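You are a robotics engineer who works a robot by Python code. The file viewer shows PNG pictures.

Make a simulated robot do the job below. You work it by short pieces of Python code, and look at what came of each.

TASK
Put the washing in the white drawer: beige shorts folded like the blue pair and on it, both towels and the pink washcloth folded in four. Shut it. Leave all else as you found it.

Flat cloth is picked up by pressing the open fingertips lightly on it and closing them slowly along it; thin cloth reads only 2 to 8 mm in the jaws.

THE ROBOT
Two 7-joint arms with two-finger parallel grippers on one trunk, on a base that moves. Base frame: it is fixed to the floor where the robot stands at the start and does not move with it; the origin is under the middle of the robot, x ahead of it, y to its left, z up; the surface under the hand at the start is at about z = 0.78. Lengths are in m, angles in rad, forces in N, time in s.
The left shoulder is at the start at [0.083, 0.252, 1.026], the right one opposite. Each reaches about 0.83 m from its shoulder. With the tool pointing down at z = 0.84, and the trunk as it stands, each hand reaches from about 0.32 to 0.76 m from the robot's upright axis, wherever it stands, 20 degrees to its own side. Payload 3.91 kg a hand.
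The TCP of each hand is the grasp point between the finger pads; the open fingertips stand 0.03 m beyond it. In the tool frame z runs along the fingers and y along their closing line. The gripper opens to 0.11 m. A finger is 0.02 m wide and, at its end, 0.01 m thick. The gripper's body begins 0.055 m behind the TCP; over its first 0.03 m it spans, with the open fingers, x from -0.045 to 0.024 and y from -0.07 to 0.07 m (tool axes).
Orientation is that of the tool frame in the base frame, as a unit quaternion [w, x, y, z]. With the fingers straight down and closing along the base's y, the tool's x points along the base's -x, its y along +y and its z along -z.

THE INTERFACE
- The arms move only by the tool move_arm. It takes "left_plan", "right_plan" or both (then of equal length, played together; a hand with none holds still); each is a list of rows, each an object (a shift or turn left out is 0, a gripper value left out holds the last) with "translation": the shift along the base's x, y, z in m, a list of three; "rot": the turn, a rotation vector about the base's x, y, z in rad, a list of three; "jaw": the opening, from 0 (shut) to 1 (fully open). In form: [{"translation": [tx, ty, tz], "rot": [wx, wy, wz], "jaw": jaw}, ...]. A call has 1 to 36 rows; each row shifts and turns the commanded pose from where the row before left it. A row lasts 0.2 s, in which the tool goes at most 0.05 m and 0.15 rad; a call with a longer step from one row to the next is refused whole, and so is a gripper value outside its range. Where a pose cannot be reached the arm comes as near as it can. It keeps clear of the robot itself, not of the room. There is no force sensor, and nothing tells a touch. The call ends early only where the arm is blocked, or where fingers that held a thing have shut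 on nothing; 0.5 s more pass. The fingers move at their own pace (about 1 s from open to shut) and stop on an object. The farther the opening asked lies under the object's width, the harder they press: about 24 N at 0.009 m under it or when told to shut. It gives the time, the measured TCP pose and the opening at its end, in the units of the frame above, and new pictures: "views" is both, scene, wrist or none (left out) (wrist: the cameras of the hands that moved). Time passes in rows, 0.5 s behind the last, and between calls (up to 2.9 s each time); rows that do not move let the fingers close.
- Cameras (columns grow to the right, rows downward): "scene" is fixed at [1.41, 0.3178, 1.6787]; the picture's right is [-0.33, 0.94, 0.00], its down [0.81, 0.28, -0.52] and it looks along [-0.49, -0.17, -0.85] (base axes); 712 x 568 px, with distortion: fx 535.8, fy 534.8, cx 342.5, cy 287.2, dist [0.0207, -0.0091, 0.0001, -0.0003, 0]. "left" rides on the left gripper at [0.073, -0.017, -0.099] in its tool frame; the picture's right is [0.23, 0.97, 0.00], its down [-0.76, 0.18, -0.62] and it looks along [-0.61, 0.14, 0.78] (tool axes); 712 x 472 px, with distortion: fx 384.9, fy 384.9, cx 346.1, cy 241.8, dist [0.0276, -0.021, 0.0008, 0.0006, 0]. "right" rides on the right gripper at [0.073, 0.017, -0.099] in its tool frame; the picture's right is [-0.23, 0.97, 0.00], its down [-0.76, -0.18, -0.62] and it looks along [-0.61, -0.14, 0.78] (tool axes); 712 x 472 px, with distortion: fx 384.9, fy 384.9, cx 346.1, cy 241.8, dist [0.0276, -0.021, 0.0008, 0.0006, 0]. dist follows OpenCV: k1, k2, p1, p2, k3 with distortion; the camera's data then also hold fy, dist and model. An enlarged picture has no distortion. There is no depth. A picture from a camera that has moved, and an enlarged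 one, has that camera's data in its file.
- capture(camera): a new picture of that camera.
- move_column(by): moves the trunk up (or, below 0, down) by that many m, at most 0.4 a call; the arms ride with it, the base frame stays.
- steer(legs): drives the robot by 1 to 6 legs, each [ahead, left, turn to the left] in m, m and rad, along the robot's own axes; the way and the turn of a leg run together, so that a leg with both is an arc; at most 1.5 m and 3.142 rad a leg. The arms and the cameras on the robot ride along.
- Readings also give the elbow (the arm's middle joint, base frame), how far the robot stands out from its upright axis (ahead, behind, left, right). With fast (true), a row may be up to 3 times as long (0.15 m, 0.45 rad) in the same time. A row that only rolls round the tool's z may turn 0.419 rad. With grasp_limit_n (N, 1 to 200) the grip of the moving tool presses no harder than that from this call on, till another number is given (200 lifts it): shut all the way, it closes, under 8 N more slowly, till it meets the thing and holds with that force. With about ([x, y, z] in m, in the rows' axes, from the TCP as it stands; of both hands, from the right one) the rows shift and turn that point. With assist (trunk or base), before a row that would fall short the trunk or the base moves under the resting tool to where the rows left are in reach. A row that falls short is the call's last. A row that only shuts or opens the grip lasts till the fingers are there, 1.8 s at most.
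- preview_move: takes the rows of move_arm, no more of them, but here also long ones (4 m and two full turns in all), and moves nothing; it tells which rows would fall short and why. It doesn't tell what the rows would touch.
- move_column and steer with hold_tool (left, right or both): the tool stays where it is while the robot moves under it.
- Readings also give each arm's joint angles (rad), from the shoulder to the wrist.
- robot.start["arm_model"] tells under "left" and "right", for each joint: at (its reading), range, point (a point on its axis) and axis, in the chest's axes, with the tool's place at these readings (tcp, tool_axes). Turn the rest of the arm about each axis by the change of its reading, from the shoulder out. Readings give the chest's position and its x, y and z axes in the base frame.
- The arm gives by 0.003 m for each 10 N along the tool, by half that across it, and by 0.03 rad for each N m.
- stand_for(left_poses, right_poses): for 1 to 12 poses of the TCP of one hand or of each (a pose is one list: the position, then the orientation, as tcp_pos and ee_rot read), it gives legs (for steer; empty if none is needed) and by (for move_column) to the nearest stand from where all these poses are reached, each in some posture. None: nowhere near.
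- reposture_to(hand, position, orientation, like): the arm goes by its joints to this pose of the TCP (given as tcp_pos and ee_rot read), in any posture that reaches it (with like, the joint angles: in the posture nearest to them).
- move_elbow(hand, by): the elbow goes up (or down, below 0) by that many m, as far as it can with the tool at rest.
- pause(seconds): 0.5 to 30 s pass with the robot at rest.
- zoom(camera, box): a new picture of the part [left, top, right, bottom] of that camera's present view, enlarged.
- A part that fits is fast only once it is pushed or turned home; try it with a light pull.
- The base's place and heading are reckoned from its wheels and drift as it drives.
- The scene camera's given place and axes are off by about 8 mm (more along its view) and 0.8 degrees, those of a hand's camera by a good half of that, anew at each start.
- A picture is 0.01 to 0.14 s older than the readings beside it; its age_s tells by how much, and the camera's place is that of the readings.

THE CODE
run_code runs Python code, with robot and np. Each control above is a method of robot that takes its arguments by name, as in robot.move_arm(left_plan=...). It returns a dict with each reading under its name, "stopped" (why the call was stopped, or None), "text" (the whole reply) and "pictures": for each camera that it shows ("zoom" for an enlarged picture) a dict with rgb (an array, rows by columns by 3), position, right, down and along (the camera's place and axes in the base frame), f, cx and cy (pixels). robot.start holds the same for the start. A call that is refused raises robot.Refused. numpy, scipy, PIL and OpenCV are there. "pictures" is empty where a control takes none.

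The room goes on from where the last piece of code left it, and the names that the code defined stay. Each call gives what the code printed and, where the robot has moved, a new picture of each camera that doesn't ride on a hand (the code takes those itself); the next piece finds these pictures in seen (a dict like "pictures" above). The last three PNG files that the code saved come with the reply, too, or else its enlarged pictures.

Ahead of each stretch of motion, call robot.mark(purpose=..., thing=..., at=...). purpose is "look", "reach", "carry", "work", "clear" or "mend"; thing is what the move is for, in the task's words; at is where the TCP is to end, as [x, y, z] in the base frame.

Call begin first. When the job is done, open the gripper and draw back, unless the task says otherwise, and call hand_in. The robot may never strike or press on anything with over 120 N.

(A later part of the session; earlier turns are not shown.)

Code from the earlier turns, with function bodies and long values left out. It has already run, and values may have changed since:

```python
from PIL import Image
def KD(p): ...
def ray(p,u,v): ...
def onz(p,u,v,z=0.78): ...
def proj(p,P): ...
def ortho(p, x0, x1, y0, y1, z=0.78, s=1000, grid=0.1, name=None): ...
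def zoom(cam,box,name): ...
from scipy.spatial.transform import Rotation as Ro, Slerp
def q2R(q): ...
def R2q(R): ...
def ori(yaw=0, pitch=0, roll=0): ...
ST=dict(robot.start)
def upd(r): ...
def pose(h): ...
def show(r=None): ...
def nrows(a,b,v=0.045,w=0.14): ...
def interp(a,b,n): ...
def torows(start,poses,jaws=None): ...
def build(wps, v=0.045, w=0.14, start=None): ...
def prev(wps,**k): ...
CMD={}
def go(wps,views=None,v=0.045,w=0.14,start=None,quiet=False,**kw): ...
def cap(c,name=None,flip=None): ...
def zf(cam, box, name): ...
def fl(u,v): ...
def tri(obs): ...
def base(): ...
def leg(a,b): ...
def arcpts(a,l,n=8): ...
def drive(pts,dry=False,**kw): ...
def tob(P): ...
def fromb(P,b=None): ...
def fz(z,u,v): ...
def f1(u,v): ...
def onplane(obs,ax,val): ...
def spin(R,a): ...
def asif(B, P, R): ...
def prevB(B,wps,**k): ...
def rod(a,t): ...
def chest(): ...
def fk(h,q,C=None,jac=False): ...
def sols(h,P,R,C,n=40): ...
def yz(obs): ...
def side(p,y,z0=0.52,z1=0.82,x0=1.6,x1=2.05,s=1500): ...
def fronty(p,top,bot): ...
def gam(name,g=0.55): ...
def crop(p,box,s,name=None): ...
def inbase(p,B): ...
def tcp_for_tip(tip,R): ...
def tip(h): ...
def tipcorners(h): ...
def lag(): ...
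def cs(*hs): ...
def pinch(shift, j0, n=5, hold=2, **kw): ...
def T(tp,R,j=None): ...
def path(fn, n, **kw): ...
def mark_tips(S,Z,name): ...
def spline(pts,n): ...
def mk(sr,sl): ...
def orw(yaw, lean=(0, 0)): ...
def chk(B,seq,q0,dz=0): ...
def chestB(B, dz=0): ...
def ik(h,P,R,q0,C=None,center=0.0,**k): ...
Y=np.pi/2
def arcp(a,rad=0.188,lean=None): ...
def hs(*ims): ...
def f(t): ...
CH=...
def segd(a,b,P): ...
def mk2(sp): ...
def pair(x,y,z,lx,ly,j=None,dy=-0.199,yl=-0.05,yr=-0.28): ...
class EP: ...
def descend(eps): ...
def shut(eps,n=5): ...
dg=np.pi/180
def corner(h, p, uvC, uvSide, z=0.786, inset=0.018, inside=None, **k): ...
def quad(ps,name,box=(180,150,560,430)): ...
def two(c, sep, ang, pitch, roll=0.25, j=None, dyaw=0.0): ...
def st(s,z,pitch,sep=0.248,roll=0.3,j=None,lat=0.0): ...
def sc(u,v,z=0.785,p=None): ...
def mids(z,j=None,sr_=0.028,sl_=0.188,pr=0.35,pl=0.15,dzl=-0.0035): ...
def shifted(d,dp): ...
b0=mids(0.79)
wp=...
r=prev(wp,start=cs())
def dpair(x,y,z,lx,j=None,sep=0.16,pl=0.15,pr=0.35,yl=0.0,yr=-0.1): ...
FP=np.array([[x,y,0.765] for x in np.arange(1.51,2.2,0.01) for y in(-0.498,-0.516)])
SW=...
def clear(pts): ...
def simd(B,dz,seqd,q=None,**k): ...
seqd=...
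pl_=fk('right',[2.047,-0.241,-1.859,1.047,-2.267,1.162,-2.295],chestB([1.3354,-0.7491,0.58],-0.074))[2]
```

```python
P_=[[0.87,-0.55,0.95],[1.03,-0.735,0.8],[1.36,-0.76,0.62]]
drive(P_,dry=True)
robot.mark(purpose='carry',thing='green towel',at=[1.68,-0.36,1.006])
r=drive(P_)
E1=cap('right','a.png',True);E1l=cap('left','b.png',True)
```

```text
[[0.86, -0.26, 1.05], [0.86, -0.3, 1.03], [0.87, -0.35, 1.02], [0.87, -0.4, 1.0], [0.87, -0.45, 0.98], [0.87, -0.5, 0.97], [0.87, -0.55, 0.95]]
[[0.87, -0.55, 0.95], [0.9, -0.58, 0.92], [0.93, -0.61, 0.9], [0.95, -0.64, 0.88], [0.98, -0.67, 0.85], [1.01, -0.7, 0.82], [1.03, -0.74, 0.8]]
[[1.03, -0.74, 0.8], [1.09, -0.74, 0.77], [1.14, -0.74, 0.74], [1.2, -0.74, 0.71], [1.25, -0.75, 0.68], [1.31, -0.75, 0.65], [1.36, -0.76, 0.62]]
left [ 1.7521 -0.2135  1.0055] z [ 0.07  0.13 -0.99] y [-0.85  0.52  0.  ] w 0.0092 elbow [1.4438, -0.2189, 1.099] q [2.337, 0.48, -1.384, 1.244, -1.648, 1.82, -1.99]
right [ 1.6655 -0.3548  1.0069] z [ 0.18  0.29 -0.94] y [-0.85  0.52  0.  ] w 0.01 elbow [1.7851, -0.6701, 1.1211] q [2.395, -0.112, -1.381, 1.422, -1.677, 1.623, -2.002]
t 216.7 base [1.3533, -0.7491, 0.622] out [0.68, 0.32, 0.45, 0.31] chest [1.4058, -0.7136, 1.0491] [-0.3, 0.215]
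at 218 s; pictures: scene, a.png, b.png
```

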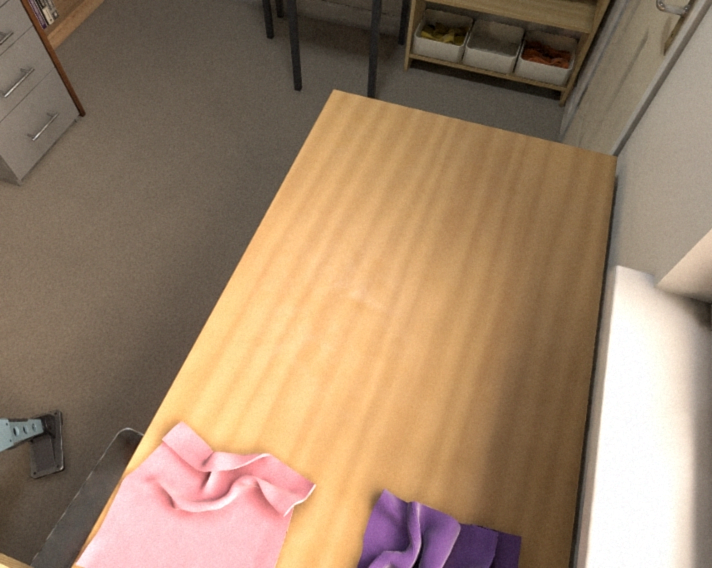

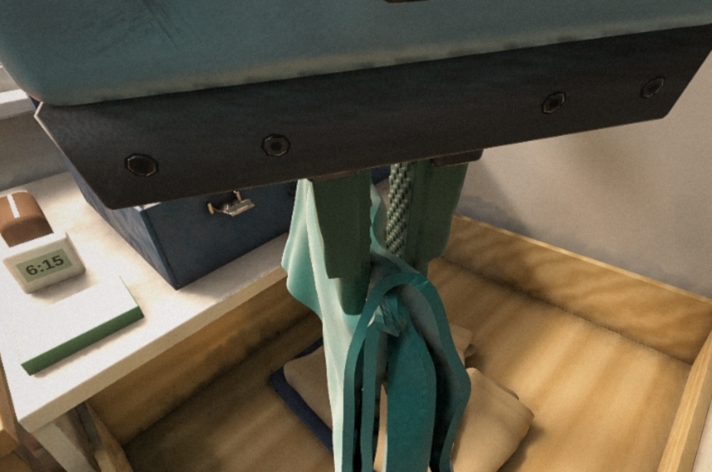

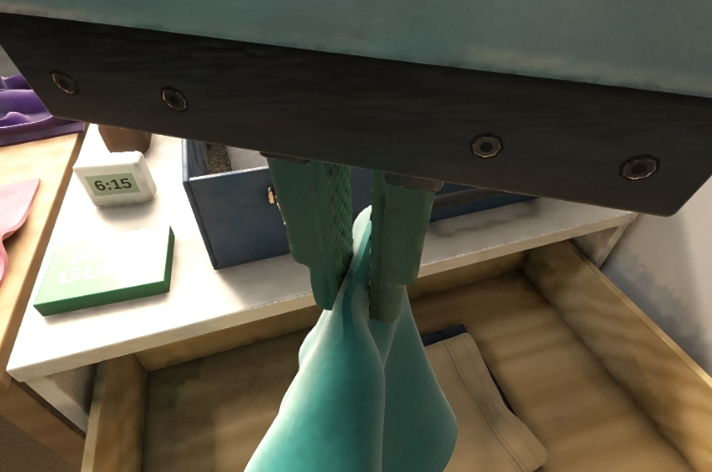

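```python
sc_=tri([(E1,*fl(177,289)),(E1l,*fl(215,269))]);print('suitcase',sc_,'blue',onz(E1,*fl(270,378),0.586))
print('top corner',tri([(E1,*fl(19,421)),(E1l,*fl(7,369))]),'far',onz(E1l,*fl(636,213),0.777))
print('floor corner',tri([(E1,*fl(122,444)),(E1l,*fl(149,371))]),'wall top',tri([(E1,*fl(84,403)),(E1l,*fl(108,361))]),onz(E1l,*fl(97,470),0.73),onz(E1l,*fl(84,470),0.73))
print('front',onz(E1,*fl(700,470),0.735))
```

```text
suitcase (array([1.66586452, 0.0023    , 0.78043353]), [0.0003, 0.0003]) blue [ 1.72716408 -0.03723686  0.586     ]
top corner (array([ 1.4962626 , -0.05700856,  0.77241626]), [0.0022, 0.0022]) far [ 2.18199077 -0.0498712   0.777     ]
floor corner (array([1.53200073, 0.04199913, 0.56420534]), [0.0005, 0.0005]) wall top (array([ 1.54044037, -0.02611697,  0.71620665]), [0.0066, 0.0066]) [ 1.55759362 -0.14189468  0.73      ] [ 1.54776403 -0.13881893  0.73      ]
front [ 1.87645411 -0.48639271  0.735     ]
at 218 s; pictures: none, as the robot has not moved
```

```python
kw=dict(yr=-0.2,pr=0.3,sep=0.161)
def dpath(pts,n,**k):
    sp=spline(pts,0);return path(lambda t:dpair(*sp(t),**k),n)
wp=[dict(dpair(1.67,-0.15,0.93,-0.1,**kw),v=0.03)]+dpath([(1.67,-0.15,0.93,-0.1),(1.635,-0.13,0.81,-0.35),(1.585,-0.128,0.705,-0.5)],9,**kw)
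wp2=dpath([(1.585,-0.128,0.705,-0.5),(1.605,-0.128,0.678,-0.47),(1.64,-0.128,0.662,-0.4)],5,**kw)
wp3=dpath([(1.64,-0.128,0.662,-0.4),(1.668,-0.128,0.635,-0.3),(1.685,-0.128,0.598,-0.2)],6,**kw)
r=prev(wp+wp2+wp3)
if 'every row is in reach' in r['text']:
    robot.mark(purpose='carry',thing='green towel',at=wp3[-1]['right'][0].tolist())
    go(wp+wp2)
    cap('right','a.png',True);cap('left','b.png',True);gam('a.png',0.7);gam('b.png',0.7)
```

```text
25 rows: every row is in reach
left [ 1.6517 -0.1325  0.6895] z [-0.39  0.14 -0.91] y [-0.92 -0.02  0.39] w 0.009 elbow [1.4409, -0.2188, 0.968] q [1.95, 0.483, -1.772, 0.986, -1.747, 1.607, -1.648]
right [ 1.6518 -0.2974  0.6887] z [-0.38  0.29 -0.88] y [-0.89  0.13  0.43] w 0.0096 elbow [1.7428, -0.657, 0.907] q [1.726, -0.22, -1.47, 0.869, -1.632, 1.101, -2.911]
t 223.1 base [1.3535, -0.7491, 0.622] out [0.7, 0.32, 0.45, 0.32] chest [1.4057, -0.7135, 1.0487] [-0.3, 0.215]
at 223 s; pictures: scene, a.png, b.png
```

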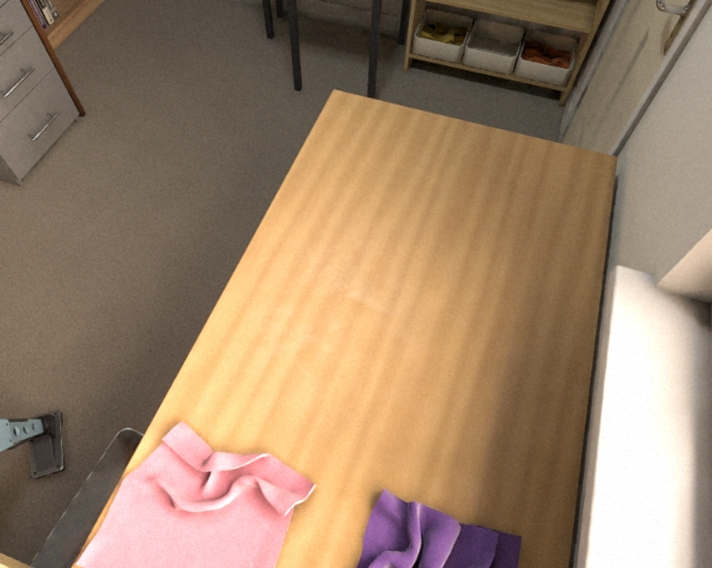

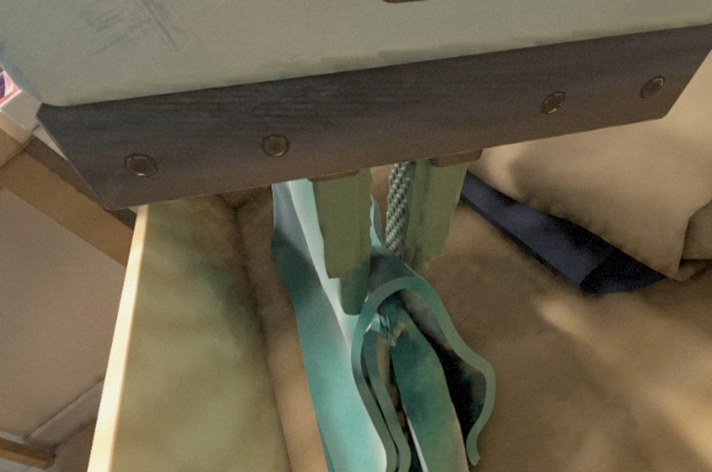

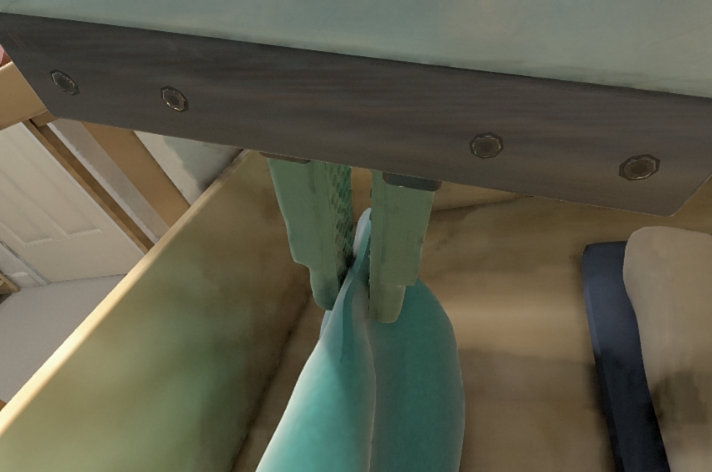

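```python
go(wp3,start=cs());print(lag())
E2=cap('right','a.png',True);E2l=cap('left','b.png',True);gam('a.png',0.7);gam('b.png',0.7)
```

```text
left [ 1.6903 -0.1327  0.6277] z [-0.19  0.15 -0.97] y [-0.98 -0.01  0.19] w 0.009 elbow [1.4551, -0.239, 0.9339] q [1.841, 0.408, -1.73, 0.829, -1.785, 1.339, -1.688]
right [ 1.691  -0.2978  0.6267] z [-0.2   0.3  -0.94] y [-0.95  0.16  0.25] w 0.0096 elbow [1.7219, -0.6489, 0.8959] q [1.688, -0.279, -1.576, 0.686, -1.756, 0.997, -2.955]
t 225.0 base [1.3535, -0.7491, 0.622] out [0.7, 0.32, 0.43, 0.32] chest [1.4057, -0.7135, 1.0488] [-0.3, 0.215]
{'right': [0.1, 0.0, 0.6], 'left': [-0.6, -0.2, 0.6]}
at 225 s; pictures: scene, a.png, b.png
```

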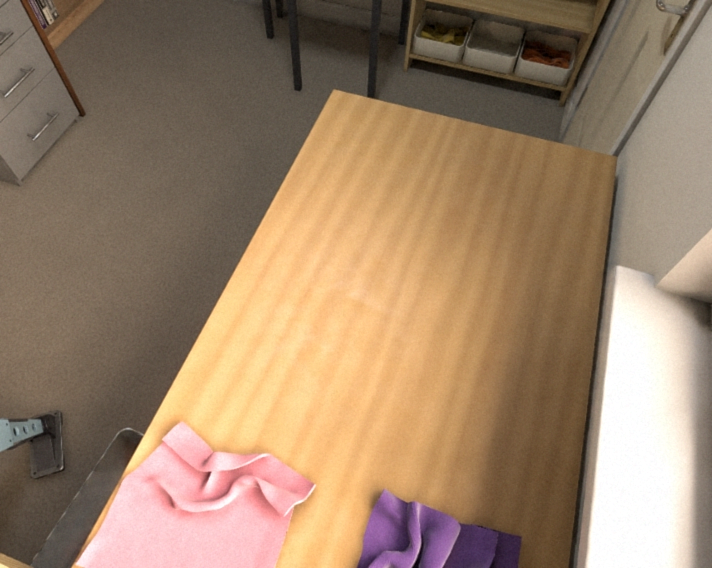

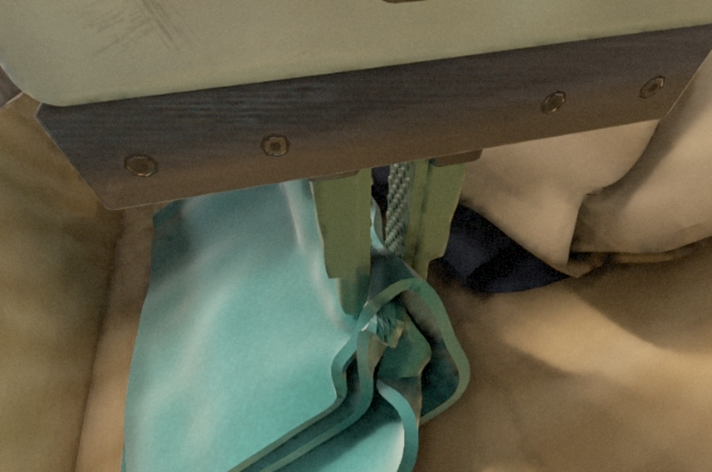

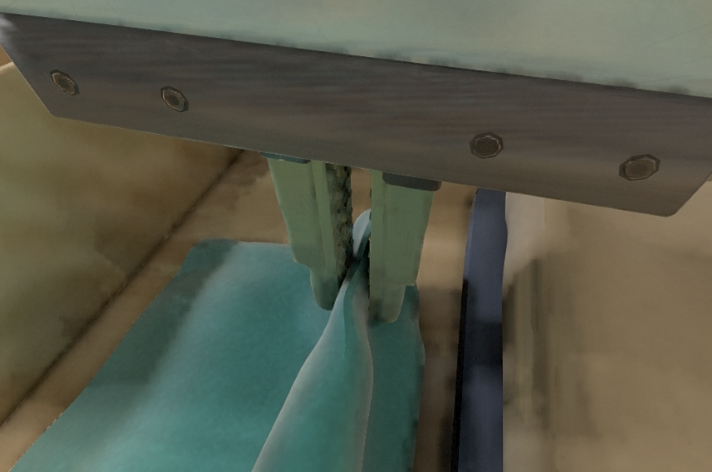

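```python
wp=[dict(dpair(1.692,-0.128,0.60,-0.2,0.27,**kw),n=2),dict(dpair(1.722,-0.128,0.622,-0.15,**kw),v=0.013),dict(dpair(1.725,-0.14,0.69,-0.05,**kw),v=0.035),
    dict(left=T([1.64,-0.17,0.88],orw(Y-0.3,(0,0.05)),0.5),right=T([1.68,-0.38,0.88],orw(Y-0.2,(0,0.1)),0.5))]
r=prev(wp,start=cs())
if 'every row is in reach' in r['text']:
    robot.mark(purpose='clear',thing='green towel',at=wp[-1]['right'][0].tolist())
    go(wp,start=cs())
    E3=cap('right','a.png',True);E3l=cap('left','b.png',True);gam('a.png',0.8);gam('b.png',0.8)
    a_=ortho(E3,1.5,1.9,-0.5,0.05,z=0.585,s=1300,grid=0.05);Image.fromarray((255*(a_/255.)**0.7).astype(np.uint8)).save('o.png')
```

```text
12 rows: every row is in reach
left [ 1.6395 -0.1718  0.9106] z [-0.    0.05 -1.  ] y [-0.96  0.3   0.02] w 0.055 elbow [1.332, -0.1721, 1.0662] q [2.272, 0.853, -1.552, 1.6, -1.543, 1.681, -1.749]
right [ 1.681  -0.3826  0.9103] z [-0.    0.1  -0.99] y [-0.98  0.2   0.02] w 0.0546 elbow [1.8098, -0.6811, 1.0601] q [2.213, -0.04, -1.452, 1.433, -1.583, 1.604, -2.412]
t 228.0 base [1.3535, -0.7491, 0.622] out [0.62, 0.32, 0.55, 0.31] chest [1.4061, -0.7136, 1.0494] [-0.3, 0.215]
at 228 s; pictures: scene, a.png, b.png, o.png
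```

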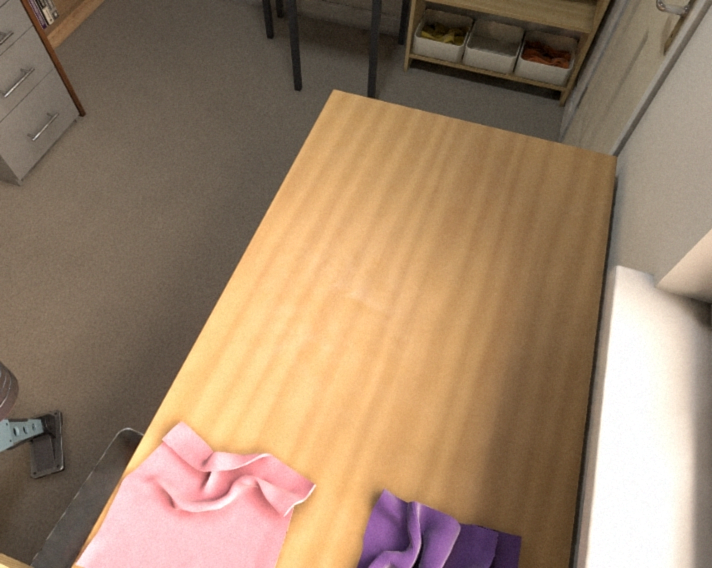

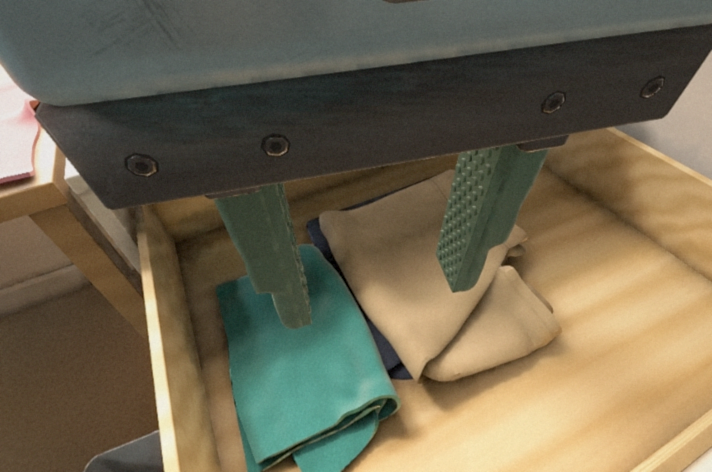

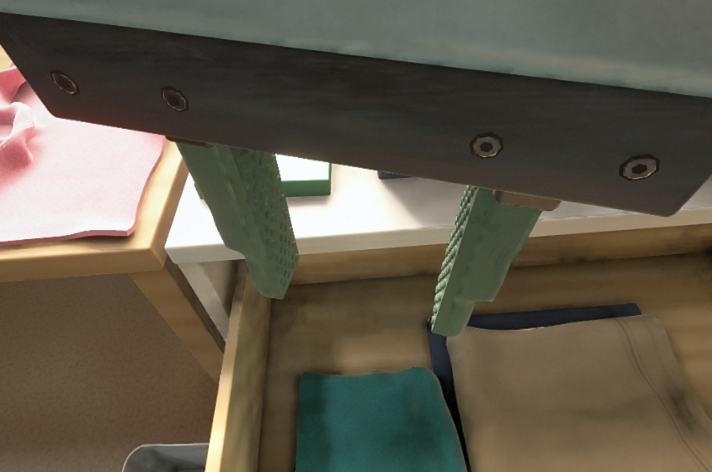

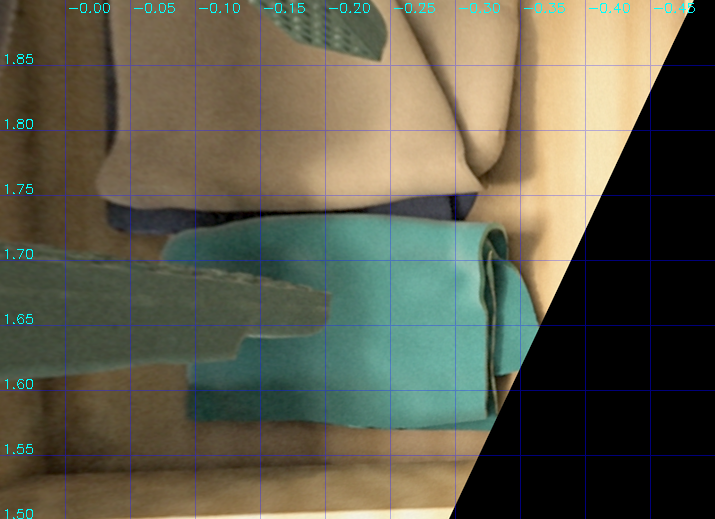

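```python
zf('right',[220,360,420,472],'z1.png');gam('z1.png',0.8)
Image.fromarray(np.ascontiguousarray(E2['rgb'][::-1,::-1][230:472,200:520])).resize((960,726),Image.BICUBIC).save('z2.png');gam('z2.png',0.7)
```

```text
at 228 s; pictures: z1.png, z2.png
```

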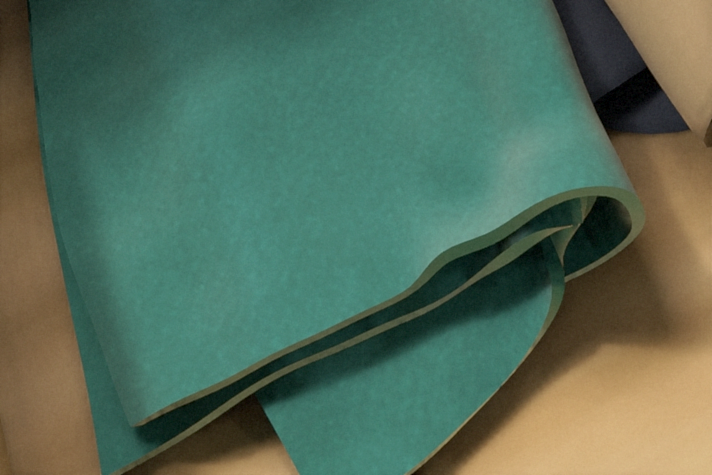

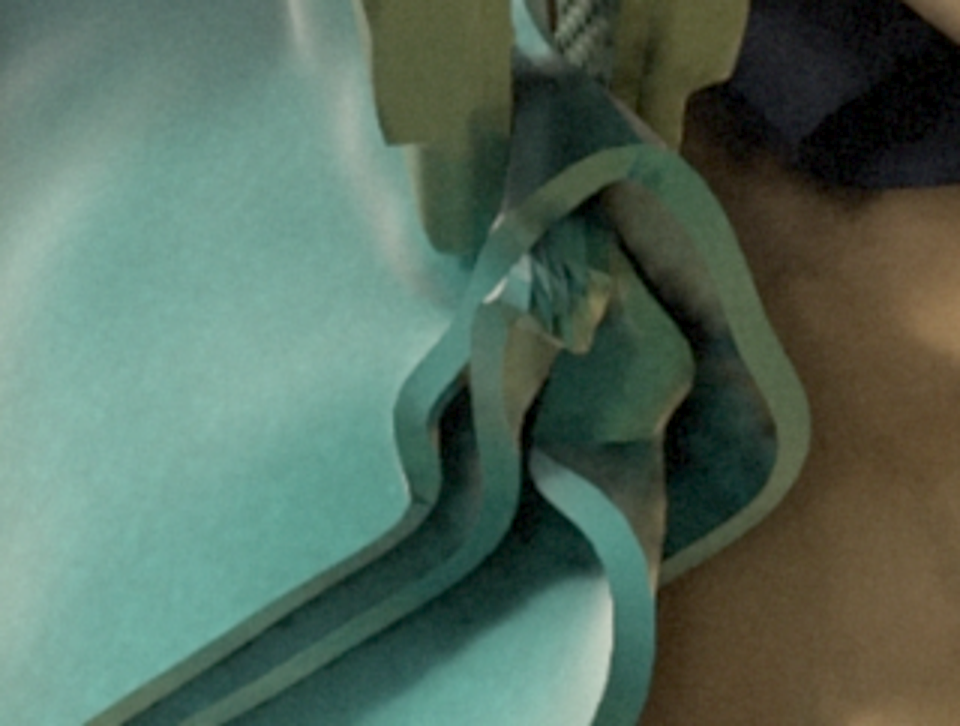

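```python
Rm_=orw(Y,(-0.3,0.0));Rr_=orw(Y-0.6,(0.1,0.1))
wp=[dict(right=T([1.83,-0.42,0.97],Rr_),left=T([1.63,-0.26,0.85],orw(Y-0.1,(-0.15,0)),0.0)),dict(right=T([1.86,-0.42,0.99],Rr_),left=T([1.635,-0.36,0.68],Rm_))]
q,e,pts=ik('right',*wp[-1]['right'][:2],ST['right_joint angles']);print(q.round(2),pts[3],min(segd(pts[1],pts[3],CH),segd(pts[3],pts[5],CH)))
q,e,pts=ik('left',*T([1.597,-0.335,0.568],Rm_)[:2],ST['left_joint angles']);print(q.round(2),e,pts[3],pts[5],clear(pts))
r=prev(wp+[dict(left=T([1.635,-0.36,0.568],Rm_)),dict(left=T([1.597,-0.335,0.568],Rm_))],start=cs())
if 'every row is in reach' in r['text']:
    robot.mark(purpose='mend',thing='green towel',at=wp[-1]['left'][0].tolist())
    go(wp,start=cs())
    E4l=cap('left','b.png',True);gam('b.png',0.8)
    a_=ortho(E4l,1.5,1.8,-0.45,-0.2,z=0.572,s=2500,grid=0.02);Image.fromarray((255*(a_/255.)**0.7).astype(np.uint8)).save('o.png')
```

```text
[ 2.39  0.15 -1.4   1.18 -1.55  1.76 -2.45] [ 1.8419788  -0.73770892  1.11960815] 0.15520225582361238
[ 1.74  0.54 -1.78  1.57 -1.81  1.43 -1.09] 1.777334797683562e-05 [ 1.40714201 -0.22140418  0.91016523] [ 1.6620754  -0.334987    0.77823122] 0.09450268816071712
14 rows: every row is in reach
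left [ 1.6435 -0.3604  0.7081] z [-0.3   0.   -0.95] y [-0.95 -0.    0.3 ] w 0.0 elbow [1.441, -0.2171, 0.9761] q [1.977, 0.489, -1.773, 1.674, -1.597, 1.559, -0.99]
right [ 1.8575 -0.4226  1.0202] z [ 0.1   0.1  -0.99] y [-0.82  0.57 -0.02] w 0.0546 elbow [1.842, -0.7369, 1.1182] q [2.389, 0.154, -1.389, 1.175, -1.553, 1.761, -2.456]
t 230.3 base [1.3535, -0.7491, 0.622] out [0.64, 0.32, 0.45, 0.35] chest [1.4058, -0.7135, 1.0482] [-0.3, 0.215]
at 230 s; pictures: scene, b.png, o.png
```

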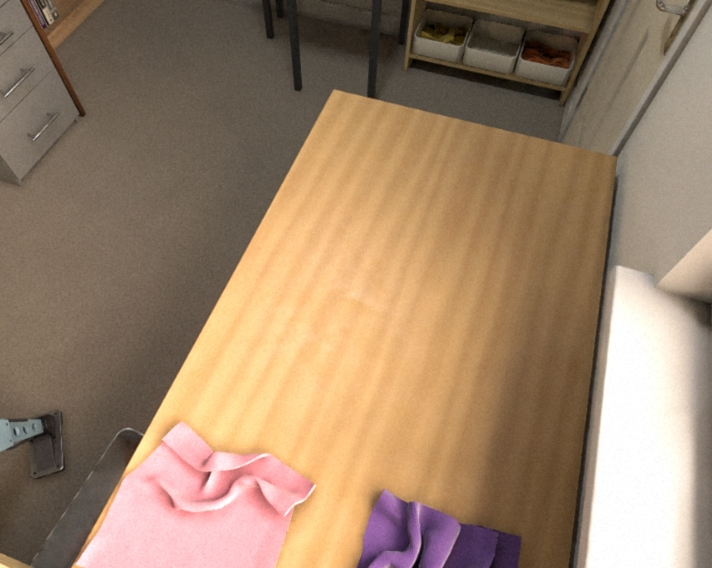

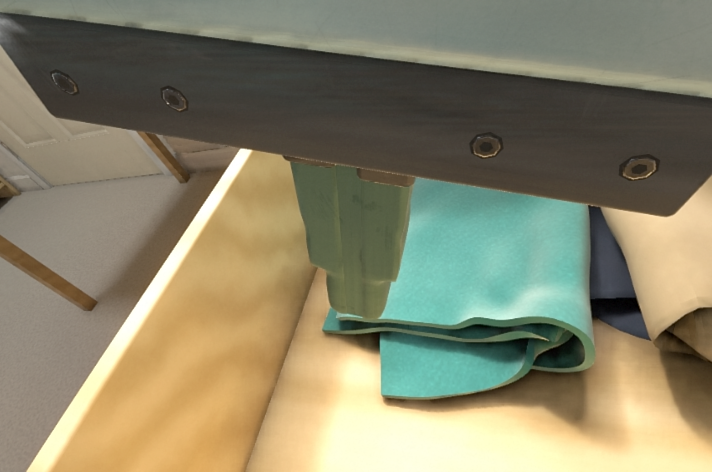

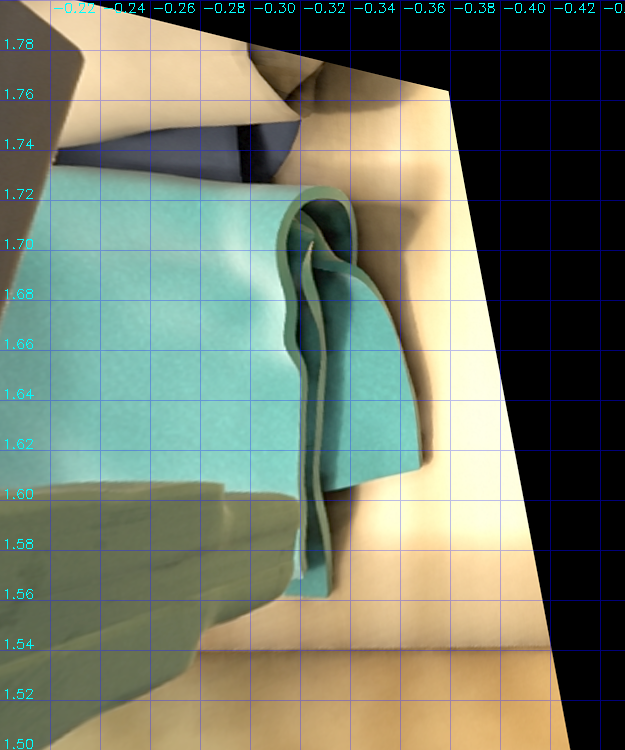

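```python
ZF=0.565
eC=EP('left',(1.586,-0.333),90*dg,g=0.042,t=0.005,pitch=0.2,out=0.008,yaw0=np.pi,tz=ZF,press=0.0005,wend=0.012)
print(eC.yaw,eC.down()[0],eC.down()[1].as_matrix()[:,2])
wp=[dict(left=eC.hover(0.075))]
r=prev(wp+[dict(left=eC.down())],start=cs('left'))
q,e,pts=ik('left',*eC.down()[:2],np.array(ST['left_joint angles'])+[0,0,0,0,0,0,1.5]);print(q.round(2),e,pts[3],pts[5],clear(pts))
if 'every row is in reach' in r['text']:
    robot.mark(purpose='mend',thing='green towel',at=eC.down()[0].tolist())
    go([dict(left=T([1.62,-0.33,0.69],Ro.from_rotvec([0,0.25,0])*ori(Y+0.8,0),0.45))]+wp,start=cs('left'))
    E5l=cap('left','b.png',True);gam('b.png',0.8)
    a_=ortho(E5l,1.5,1.75,-0.42,-0.2,z=0.575,s=2500,grid=0.02);Image.fromarray((255*(a_/255.)**0.7).astype(np.uint8)).save('o.png')
```

```text
3.141592653589793 [ 1.59196008 -0.31861501  0.59894757] [-0.19866933  0.09074691 -0.97585629]
14 rows: every row is in reach
[ 1.82  0.62 -1.9   1.7  -1.92  1.33  0.6 ] 9.976681968043969e-06 [ 1.39177584 -0.2053853   0.93151575] [ 1.62977543 -0.33583185  0.78442562] 0.08926664101494627
left [ 1.592  -0.3186  0.6737] z [-0.2   0.09 -0.98] y [-0.  -1.  -0.1] w 0.0498 elbow [1.377, -0.1911, 0.963] q [1.902, 0.688, -1.803, 1.859, -1.847, 1.475, 0.621]
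right [ 1.8571 -0.4225  1.0197] z [ 0.1   0.1  -0.99] y [-0.82  0.57 -0.03] w 0.0546 elbow [1.842, -0.738, 1.1191] q [2.384, 0.154, -1.391, 1.178, -1.555, 1.759, -2.454]
t 233.1 base [1.3535, -0.7491, 0.622] out [0.64, 0.32, 0.51, 0.35] chest [1.4056, -0.7137, 1.0498] [-0.3, 0.215]
at 233 s; pictures: scene, b.png, o.png
```

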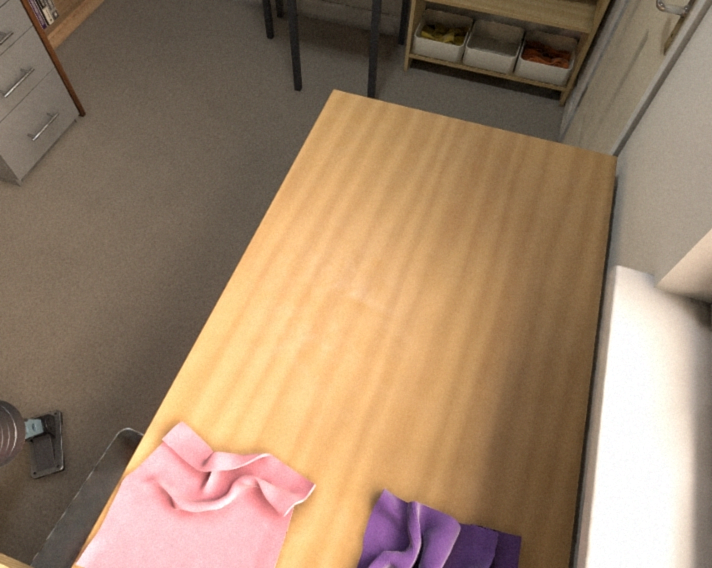

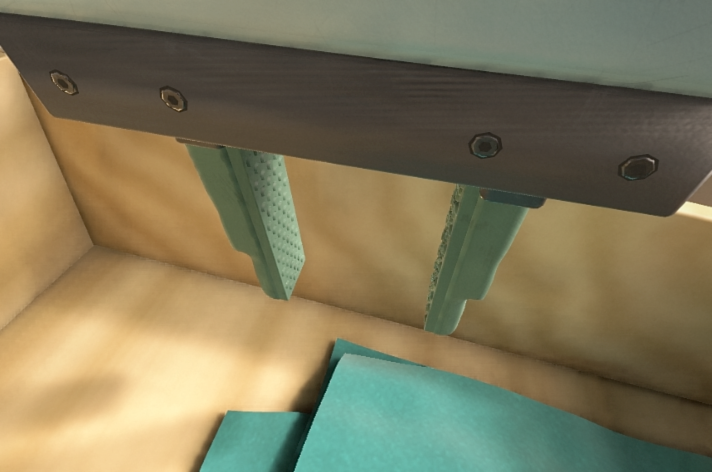

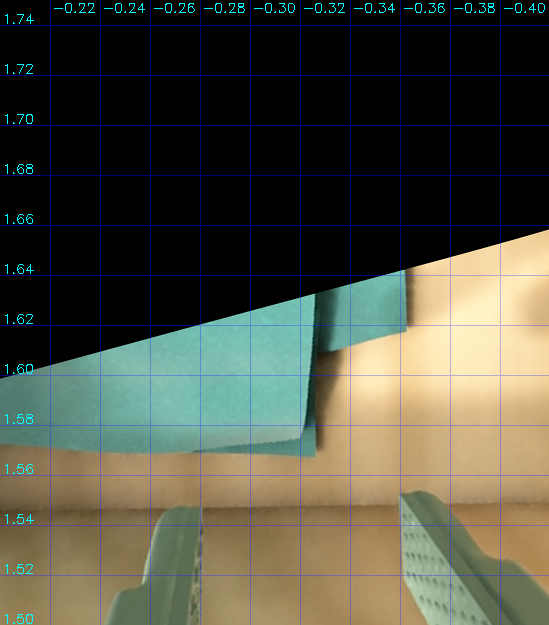

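```python
eC=EP('left',(1.583,-0.327),90*dg,g=0.040,t=0.005,pitch=0.2,out=0.010,yaw0=np.pi,tz=ZF,press=0.0005,wend=0.012)
descend([eC]);print(lag())
for i in range(3):
    if lag()['left'][2]>1.2: break
    eC.tz-=0.002;go([dict(left=eC.down())],start=cs('left'),quiet=True);print(lag())
a1=cap('left')
if 1.0<lag()['left'][2]<6:
    shut([eC])
a2=cap('left');quad([a1,a2],'a.png',box=(150,150,560,470));gam('a.png',0.8);print(eC.tz)
```

```text
{'right': [-0.1, 0.2, 0.3], 'left': [0.8, 0.2, 2.0]}
{'left': 0.0072} {'right': [-0.2, 0.2, 0.3], 'left': [0.9, -0.7, 2.0]}
0.565
at 236 s; pictures: scene, a.png
```

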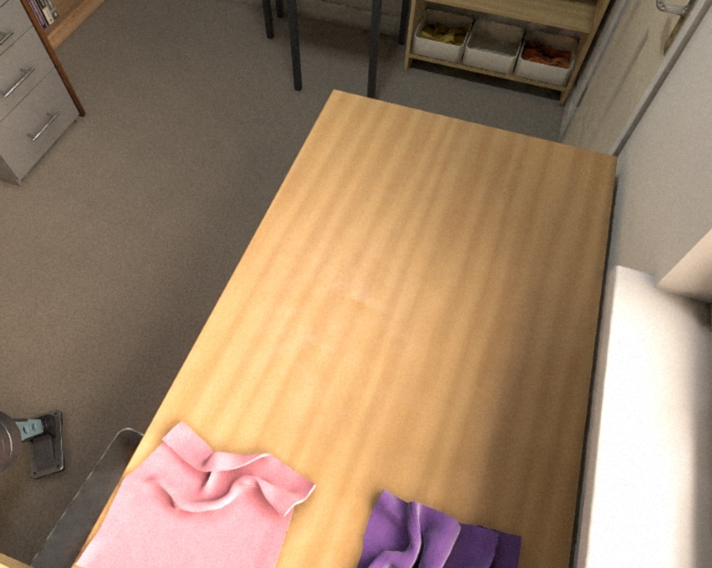

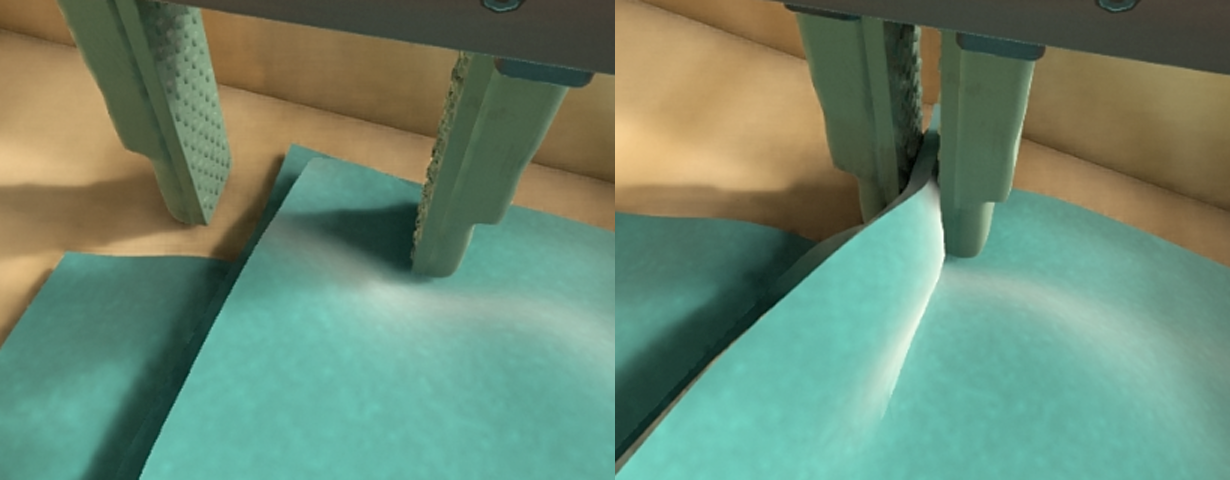

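```python
Rc=CMD['left'][1];t0=tip('left');print(t0)
sp=spline([t0,[1.595,-0.295,0.615],[1.635,-0.30,0.66],[1.70,-0.305,0.68]],0)
robot.mark(purpose='mend',thing='green towel',at=[1.627,-0.315,0.62])
go(path(lambda t:dict(left=T(sp(t),Rc)),9),start=cs('left'))
E6l=cap('left','b.png',True);gam('b.png',0.8)
a_=ortho(E6l,1.5,1.75,-0.42,-0.05,z=0.573,s=2200,grid=0.02);Image.fromarray((255*(a_/255.)**0.7).astype(np.uint8)).save('o.png')
```

```text
[ 1.58413009 -0.29355945  0.5726188 ]
left [ 1.7063 -0.3114  0.7088] z [-0.2   0.22 -0.95] y [-0.   -0.97 -0.23] w 0.0068 elbow [1.4721, -0.238, 0.9768] q [1.983, 0.379, -1.766, 1.47, -1.812, 1.585, 0.539]
right [ 1.857  -0.4223  1.0197] z [ 0.1   0.1  -0.99] y [-0.82  0.57 -0.03] w 0.0546 elbow [1.8419, -0.7371, 1.1189] q [2.386, 0.154, -1.391, 1.176, -1.553, 1.759, -2.454]
t 238.5 base [1.3535, -0.7491, 0.622] out [0.64, 0.32, 0.42, 0.35] chest [1.4056, -0.7135, 1.0494] [-0.3, 0.215]
at 239 s; pictures: scene, b.png, o.png
```

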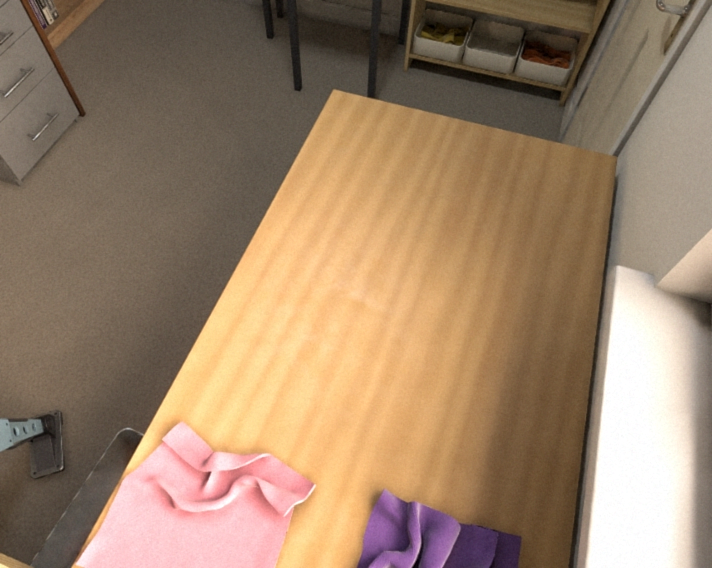

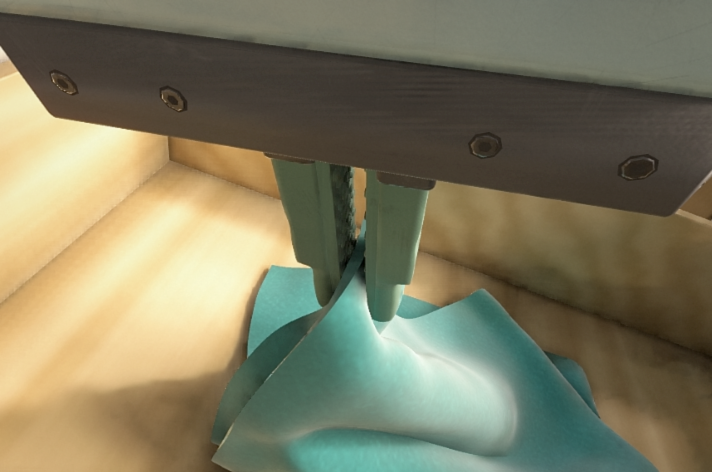

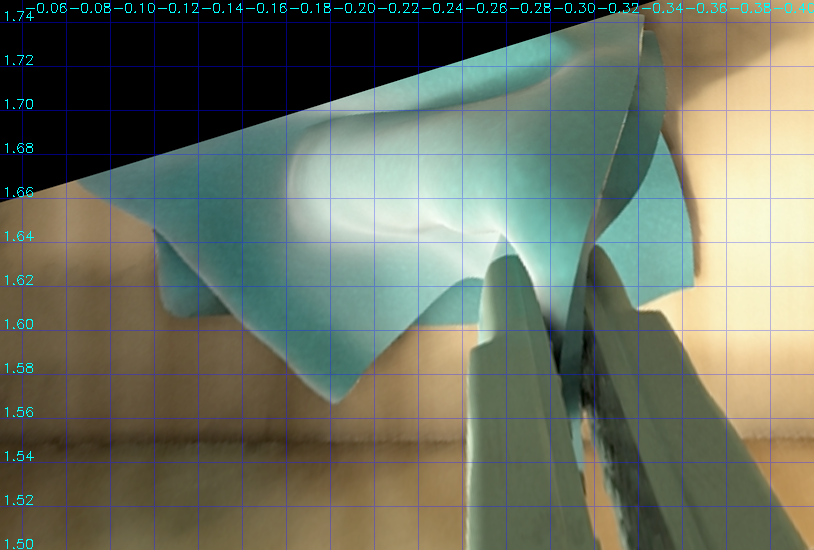

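```python
sp=spline([[1.70,-0.305,0.68],[1.655,-0.295,0.675],[1.622,-0.295,0.64],[1.615,-0.302,0.60]],0)
go(path(lambda t:dict(left=T(sp(t),Rc)),9),start=cs('left'))
E7l=cap('left','b.png',True);gam('b.png',0.8)
E7=cap('right','a.png',True)
```

```text
left [ 1.6211 -0.3091  0.628 ] z [-0.2   0.23 -0.95] y [ 0.   -0.97 -0.23] w 0.0068 elbow [1.4142, -0.2141, 0.938] q [1.843, 0.548, -1.852, 1.677, -1.981, 1.47, 0.656]
right [ 1.8571 -0.4224  1.0198] z [ 0.1   0.1  -0.99] y [-0.82  0.57 -0.03] w 0.0546 elbow [1.8421, -0.738, 1.1189] q [2.386, 0.154, -1.391, 1.176, -1.553, 1.759, -2.454]
t 241.0 base [1.3535, -0.7491, 0.622] out [0.64, 0.32, 0.48, 0.35] chest [1.4057, -0.7136, 1.0494] [-0.3, 0.215]
at 241 s; pictures: scene, b.png, a.png
```

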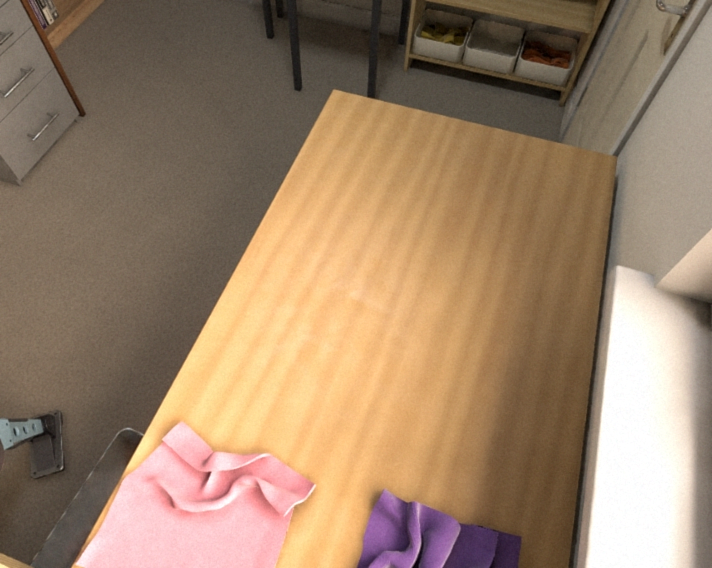

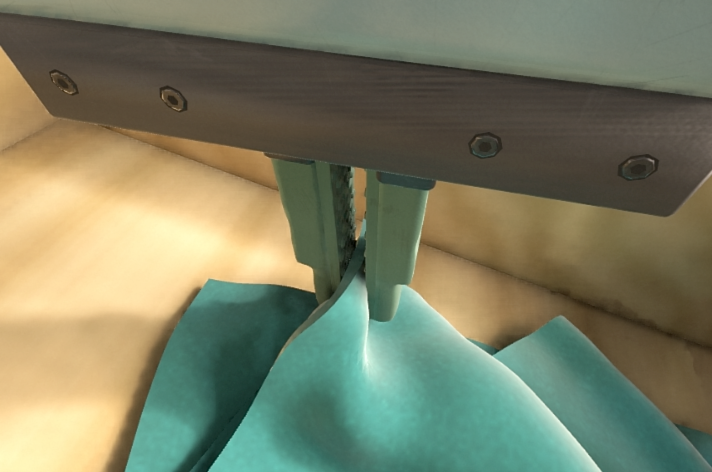

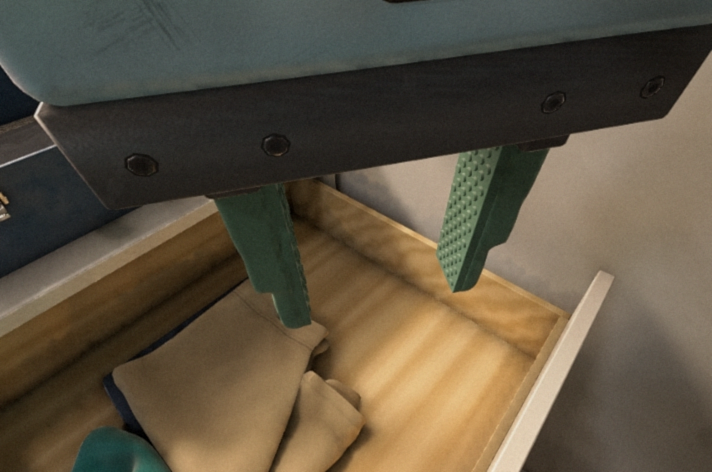

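```python
Rv=ori(np.pi,0.1)
wp=[dict(left=T([1.618,-0.31,0.584],Rc),v=0.01),dict(left=T([1.618,-0.326,0.588],Ro.from_rotvec([-0.1,0,0])*Rc,0.4),n=3),dict(left=T([1.625,-0.325,0.66],Rv),v=0.035),dict(left=T([1.635,-0.20,0.70],Rv))]
robot.mark(purpose='mend',thing='green towel',at=wp[-1]['left'][0].tolist())
go(wp,start=cs('left'))
E8l=cap('left','b.png',True);gam('b.png',0.8)
a_=ortho(E8l,1.5,1.75,-0.42,-0.02,z=0.575,s=2200,grid=0.02);Image.fromarray((255*(a_/255.)**0.7).astype(np.uint8)).save('o.png')
```

```text
left [ 1.6384 -0.2004  0.7298] z [-0.1  0.  -1. ] y [-0. -1.  0.] w 0.0436 elbow [1.356, -0.18, 0.9881] q [1.974, 0.771, -1.656, 1.543, -1.682, 1.449, 0.164]
right [ 1.8571 -0.4226  1.0198] z [ 0.1   0.1  -0.99] y [-0.82  0.57 -0.03] w 0.0546 elbow [1.8421, -0.738, 1.1189] q [2.386, 0.154, -1.391, 1.176, -1.553, 1.759, -2.454]
t 243.8 base [1.3535, -0.7492, 0.622] out [0.66, 0.32, 0.53, 0.35] chest [1.4056, -0.7137, 1.0493] [-0.3, 0.215]
at 244 s; pictures: scene, b.png, o.png
```

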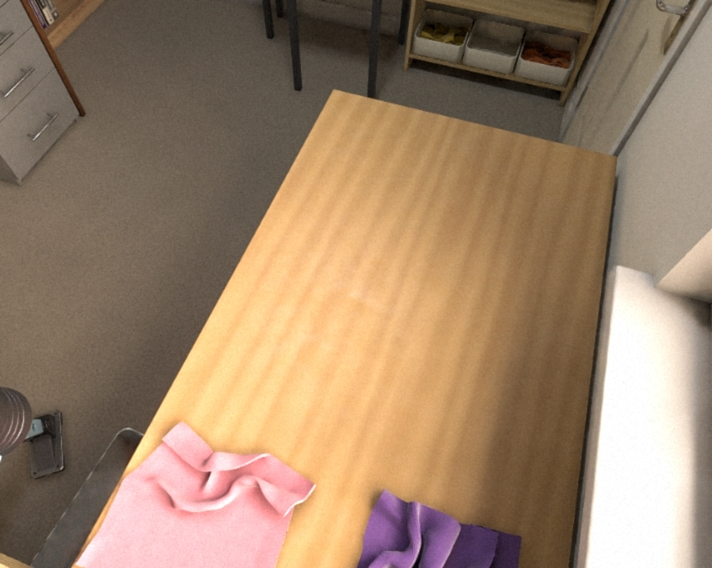

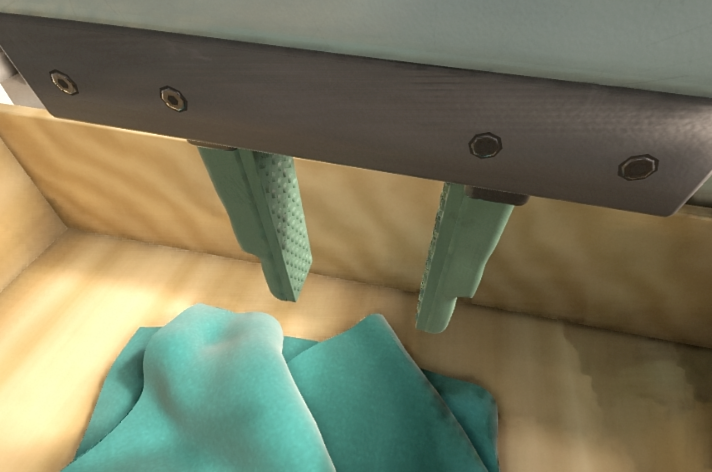

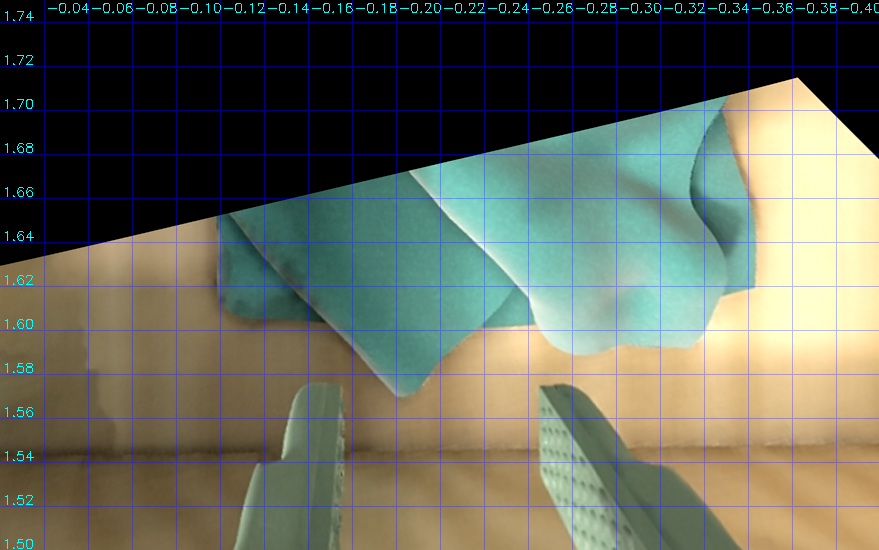

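```python
Rp=ori(np.pi,0.15);gp=np.array([1.586,-0.206,0.568])
go([dict(left=T(gp+[0.003,0,0.015],Rp,0.52),v=0.035),dict(left=T(gp,Rp),v=0.0076)],start=cs('left'),quiet=True);print(lag())
a1=cap('left')
pinch({'left':[0,0,0]},{'left':0.52},n=5,hold=1)
a2=cap('left');quad([a1,a2],'a.png',box=(150,150,560,470));gam('a.png',0.8)
```

```text
{'right': [-0.2, -0.4, 0.6], 'left': [2.0, -0.7, 6.2]}
{'left': 0.008} {'right': [-0.4, 0.1, 0.5], 'left': [1.9, 1.8, 5.5]} None
at 248 s; pictures: scene, a.png
```

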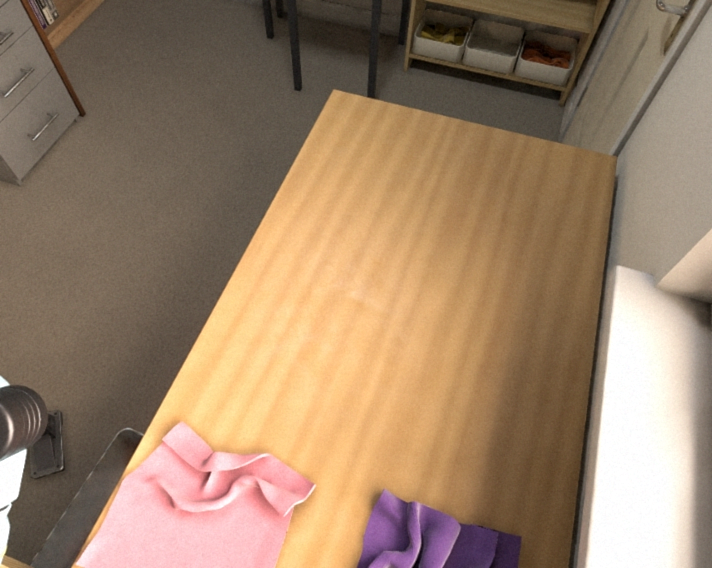

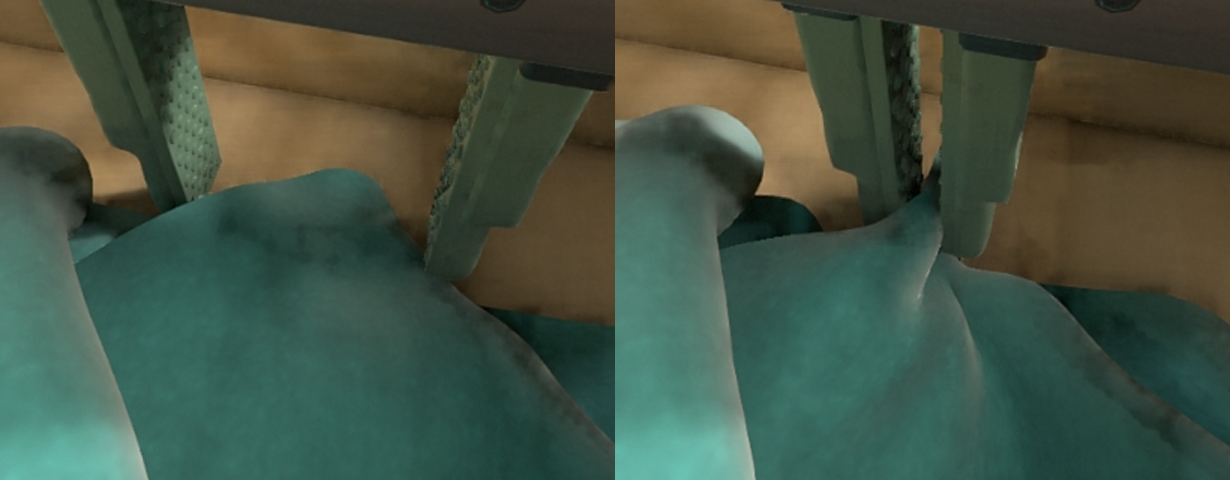

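```python
Re_=Ro.from_rotvec([0.25,0,0])*ori(np.pi-0.6,0.15)
wp=[dict(left=T([1.585,-0.20,0.595],Rp),v=0.014),dict(left=T([1.595,-0.155,0.60],Ro.from_rotvec([0.13,0,0])*ori(np.pi-0.3,0.15)),v=0.016),dict(left=T([1.613,-0.118,0.592],Re_),v=0.014)]
robot.mark(purpose='mend',thing='green towel',at=wp[-1]['left'][0].tolist())
go(wp,start=cs('left'))
E9l=cap('left','b.png',True);gam('b.png',0.8);cap('right','a.png',True);
```

```text
left [ 1.6166 -0.1279  0.6196] z [-0.12  0.32 -0.94] y [-0.57 -0.8  -0.2 ] w 0.0056 elbow [1.3741, -0.1919, 0.954] q [1.88, 0.691, -1.885, 1.346, -2.021, 1.232, -0.346]
right [ 1.8569 -0.4224  1.02  ] z [ 0.1   0.1  -0.99] y [-0.82  0.57 -0.03] w 0.0546 elbow [1.8421, -0.738, 1.1189] q [2.386, 0.154, -1.391, 1.176, -1.553, 1.759, -2.454]
t 250.7 base [1.3535, -0.7491, 0.622] out [0.64, 0.32, 0.52, 0.35] chest [1.4057, -0.7136, 1.0495] [-0.3, 0.215]
at 251 s; pictures: scene, b.png, a.png
```

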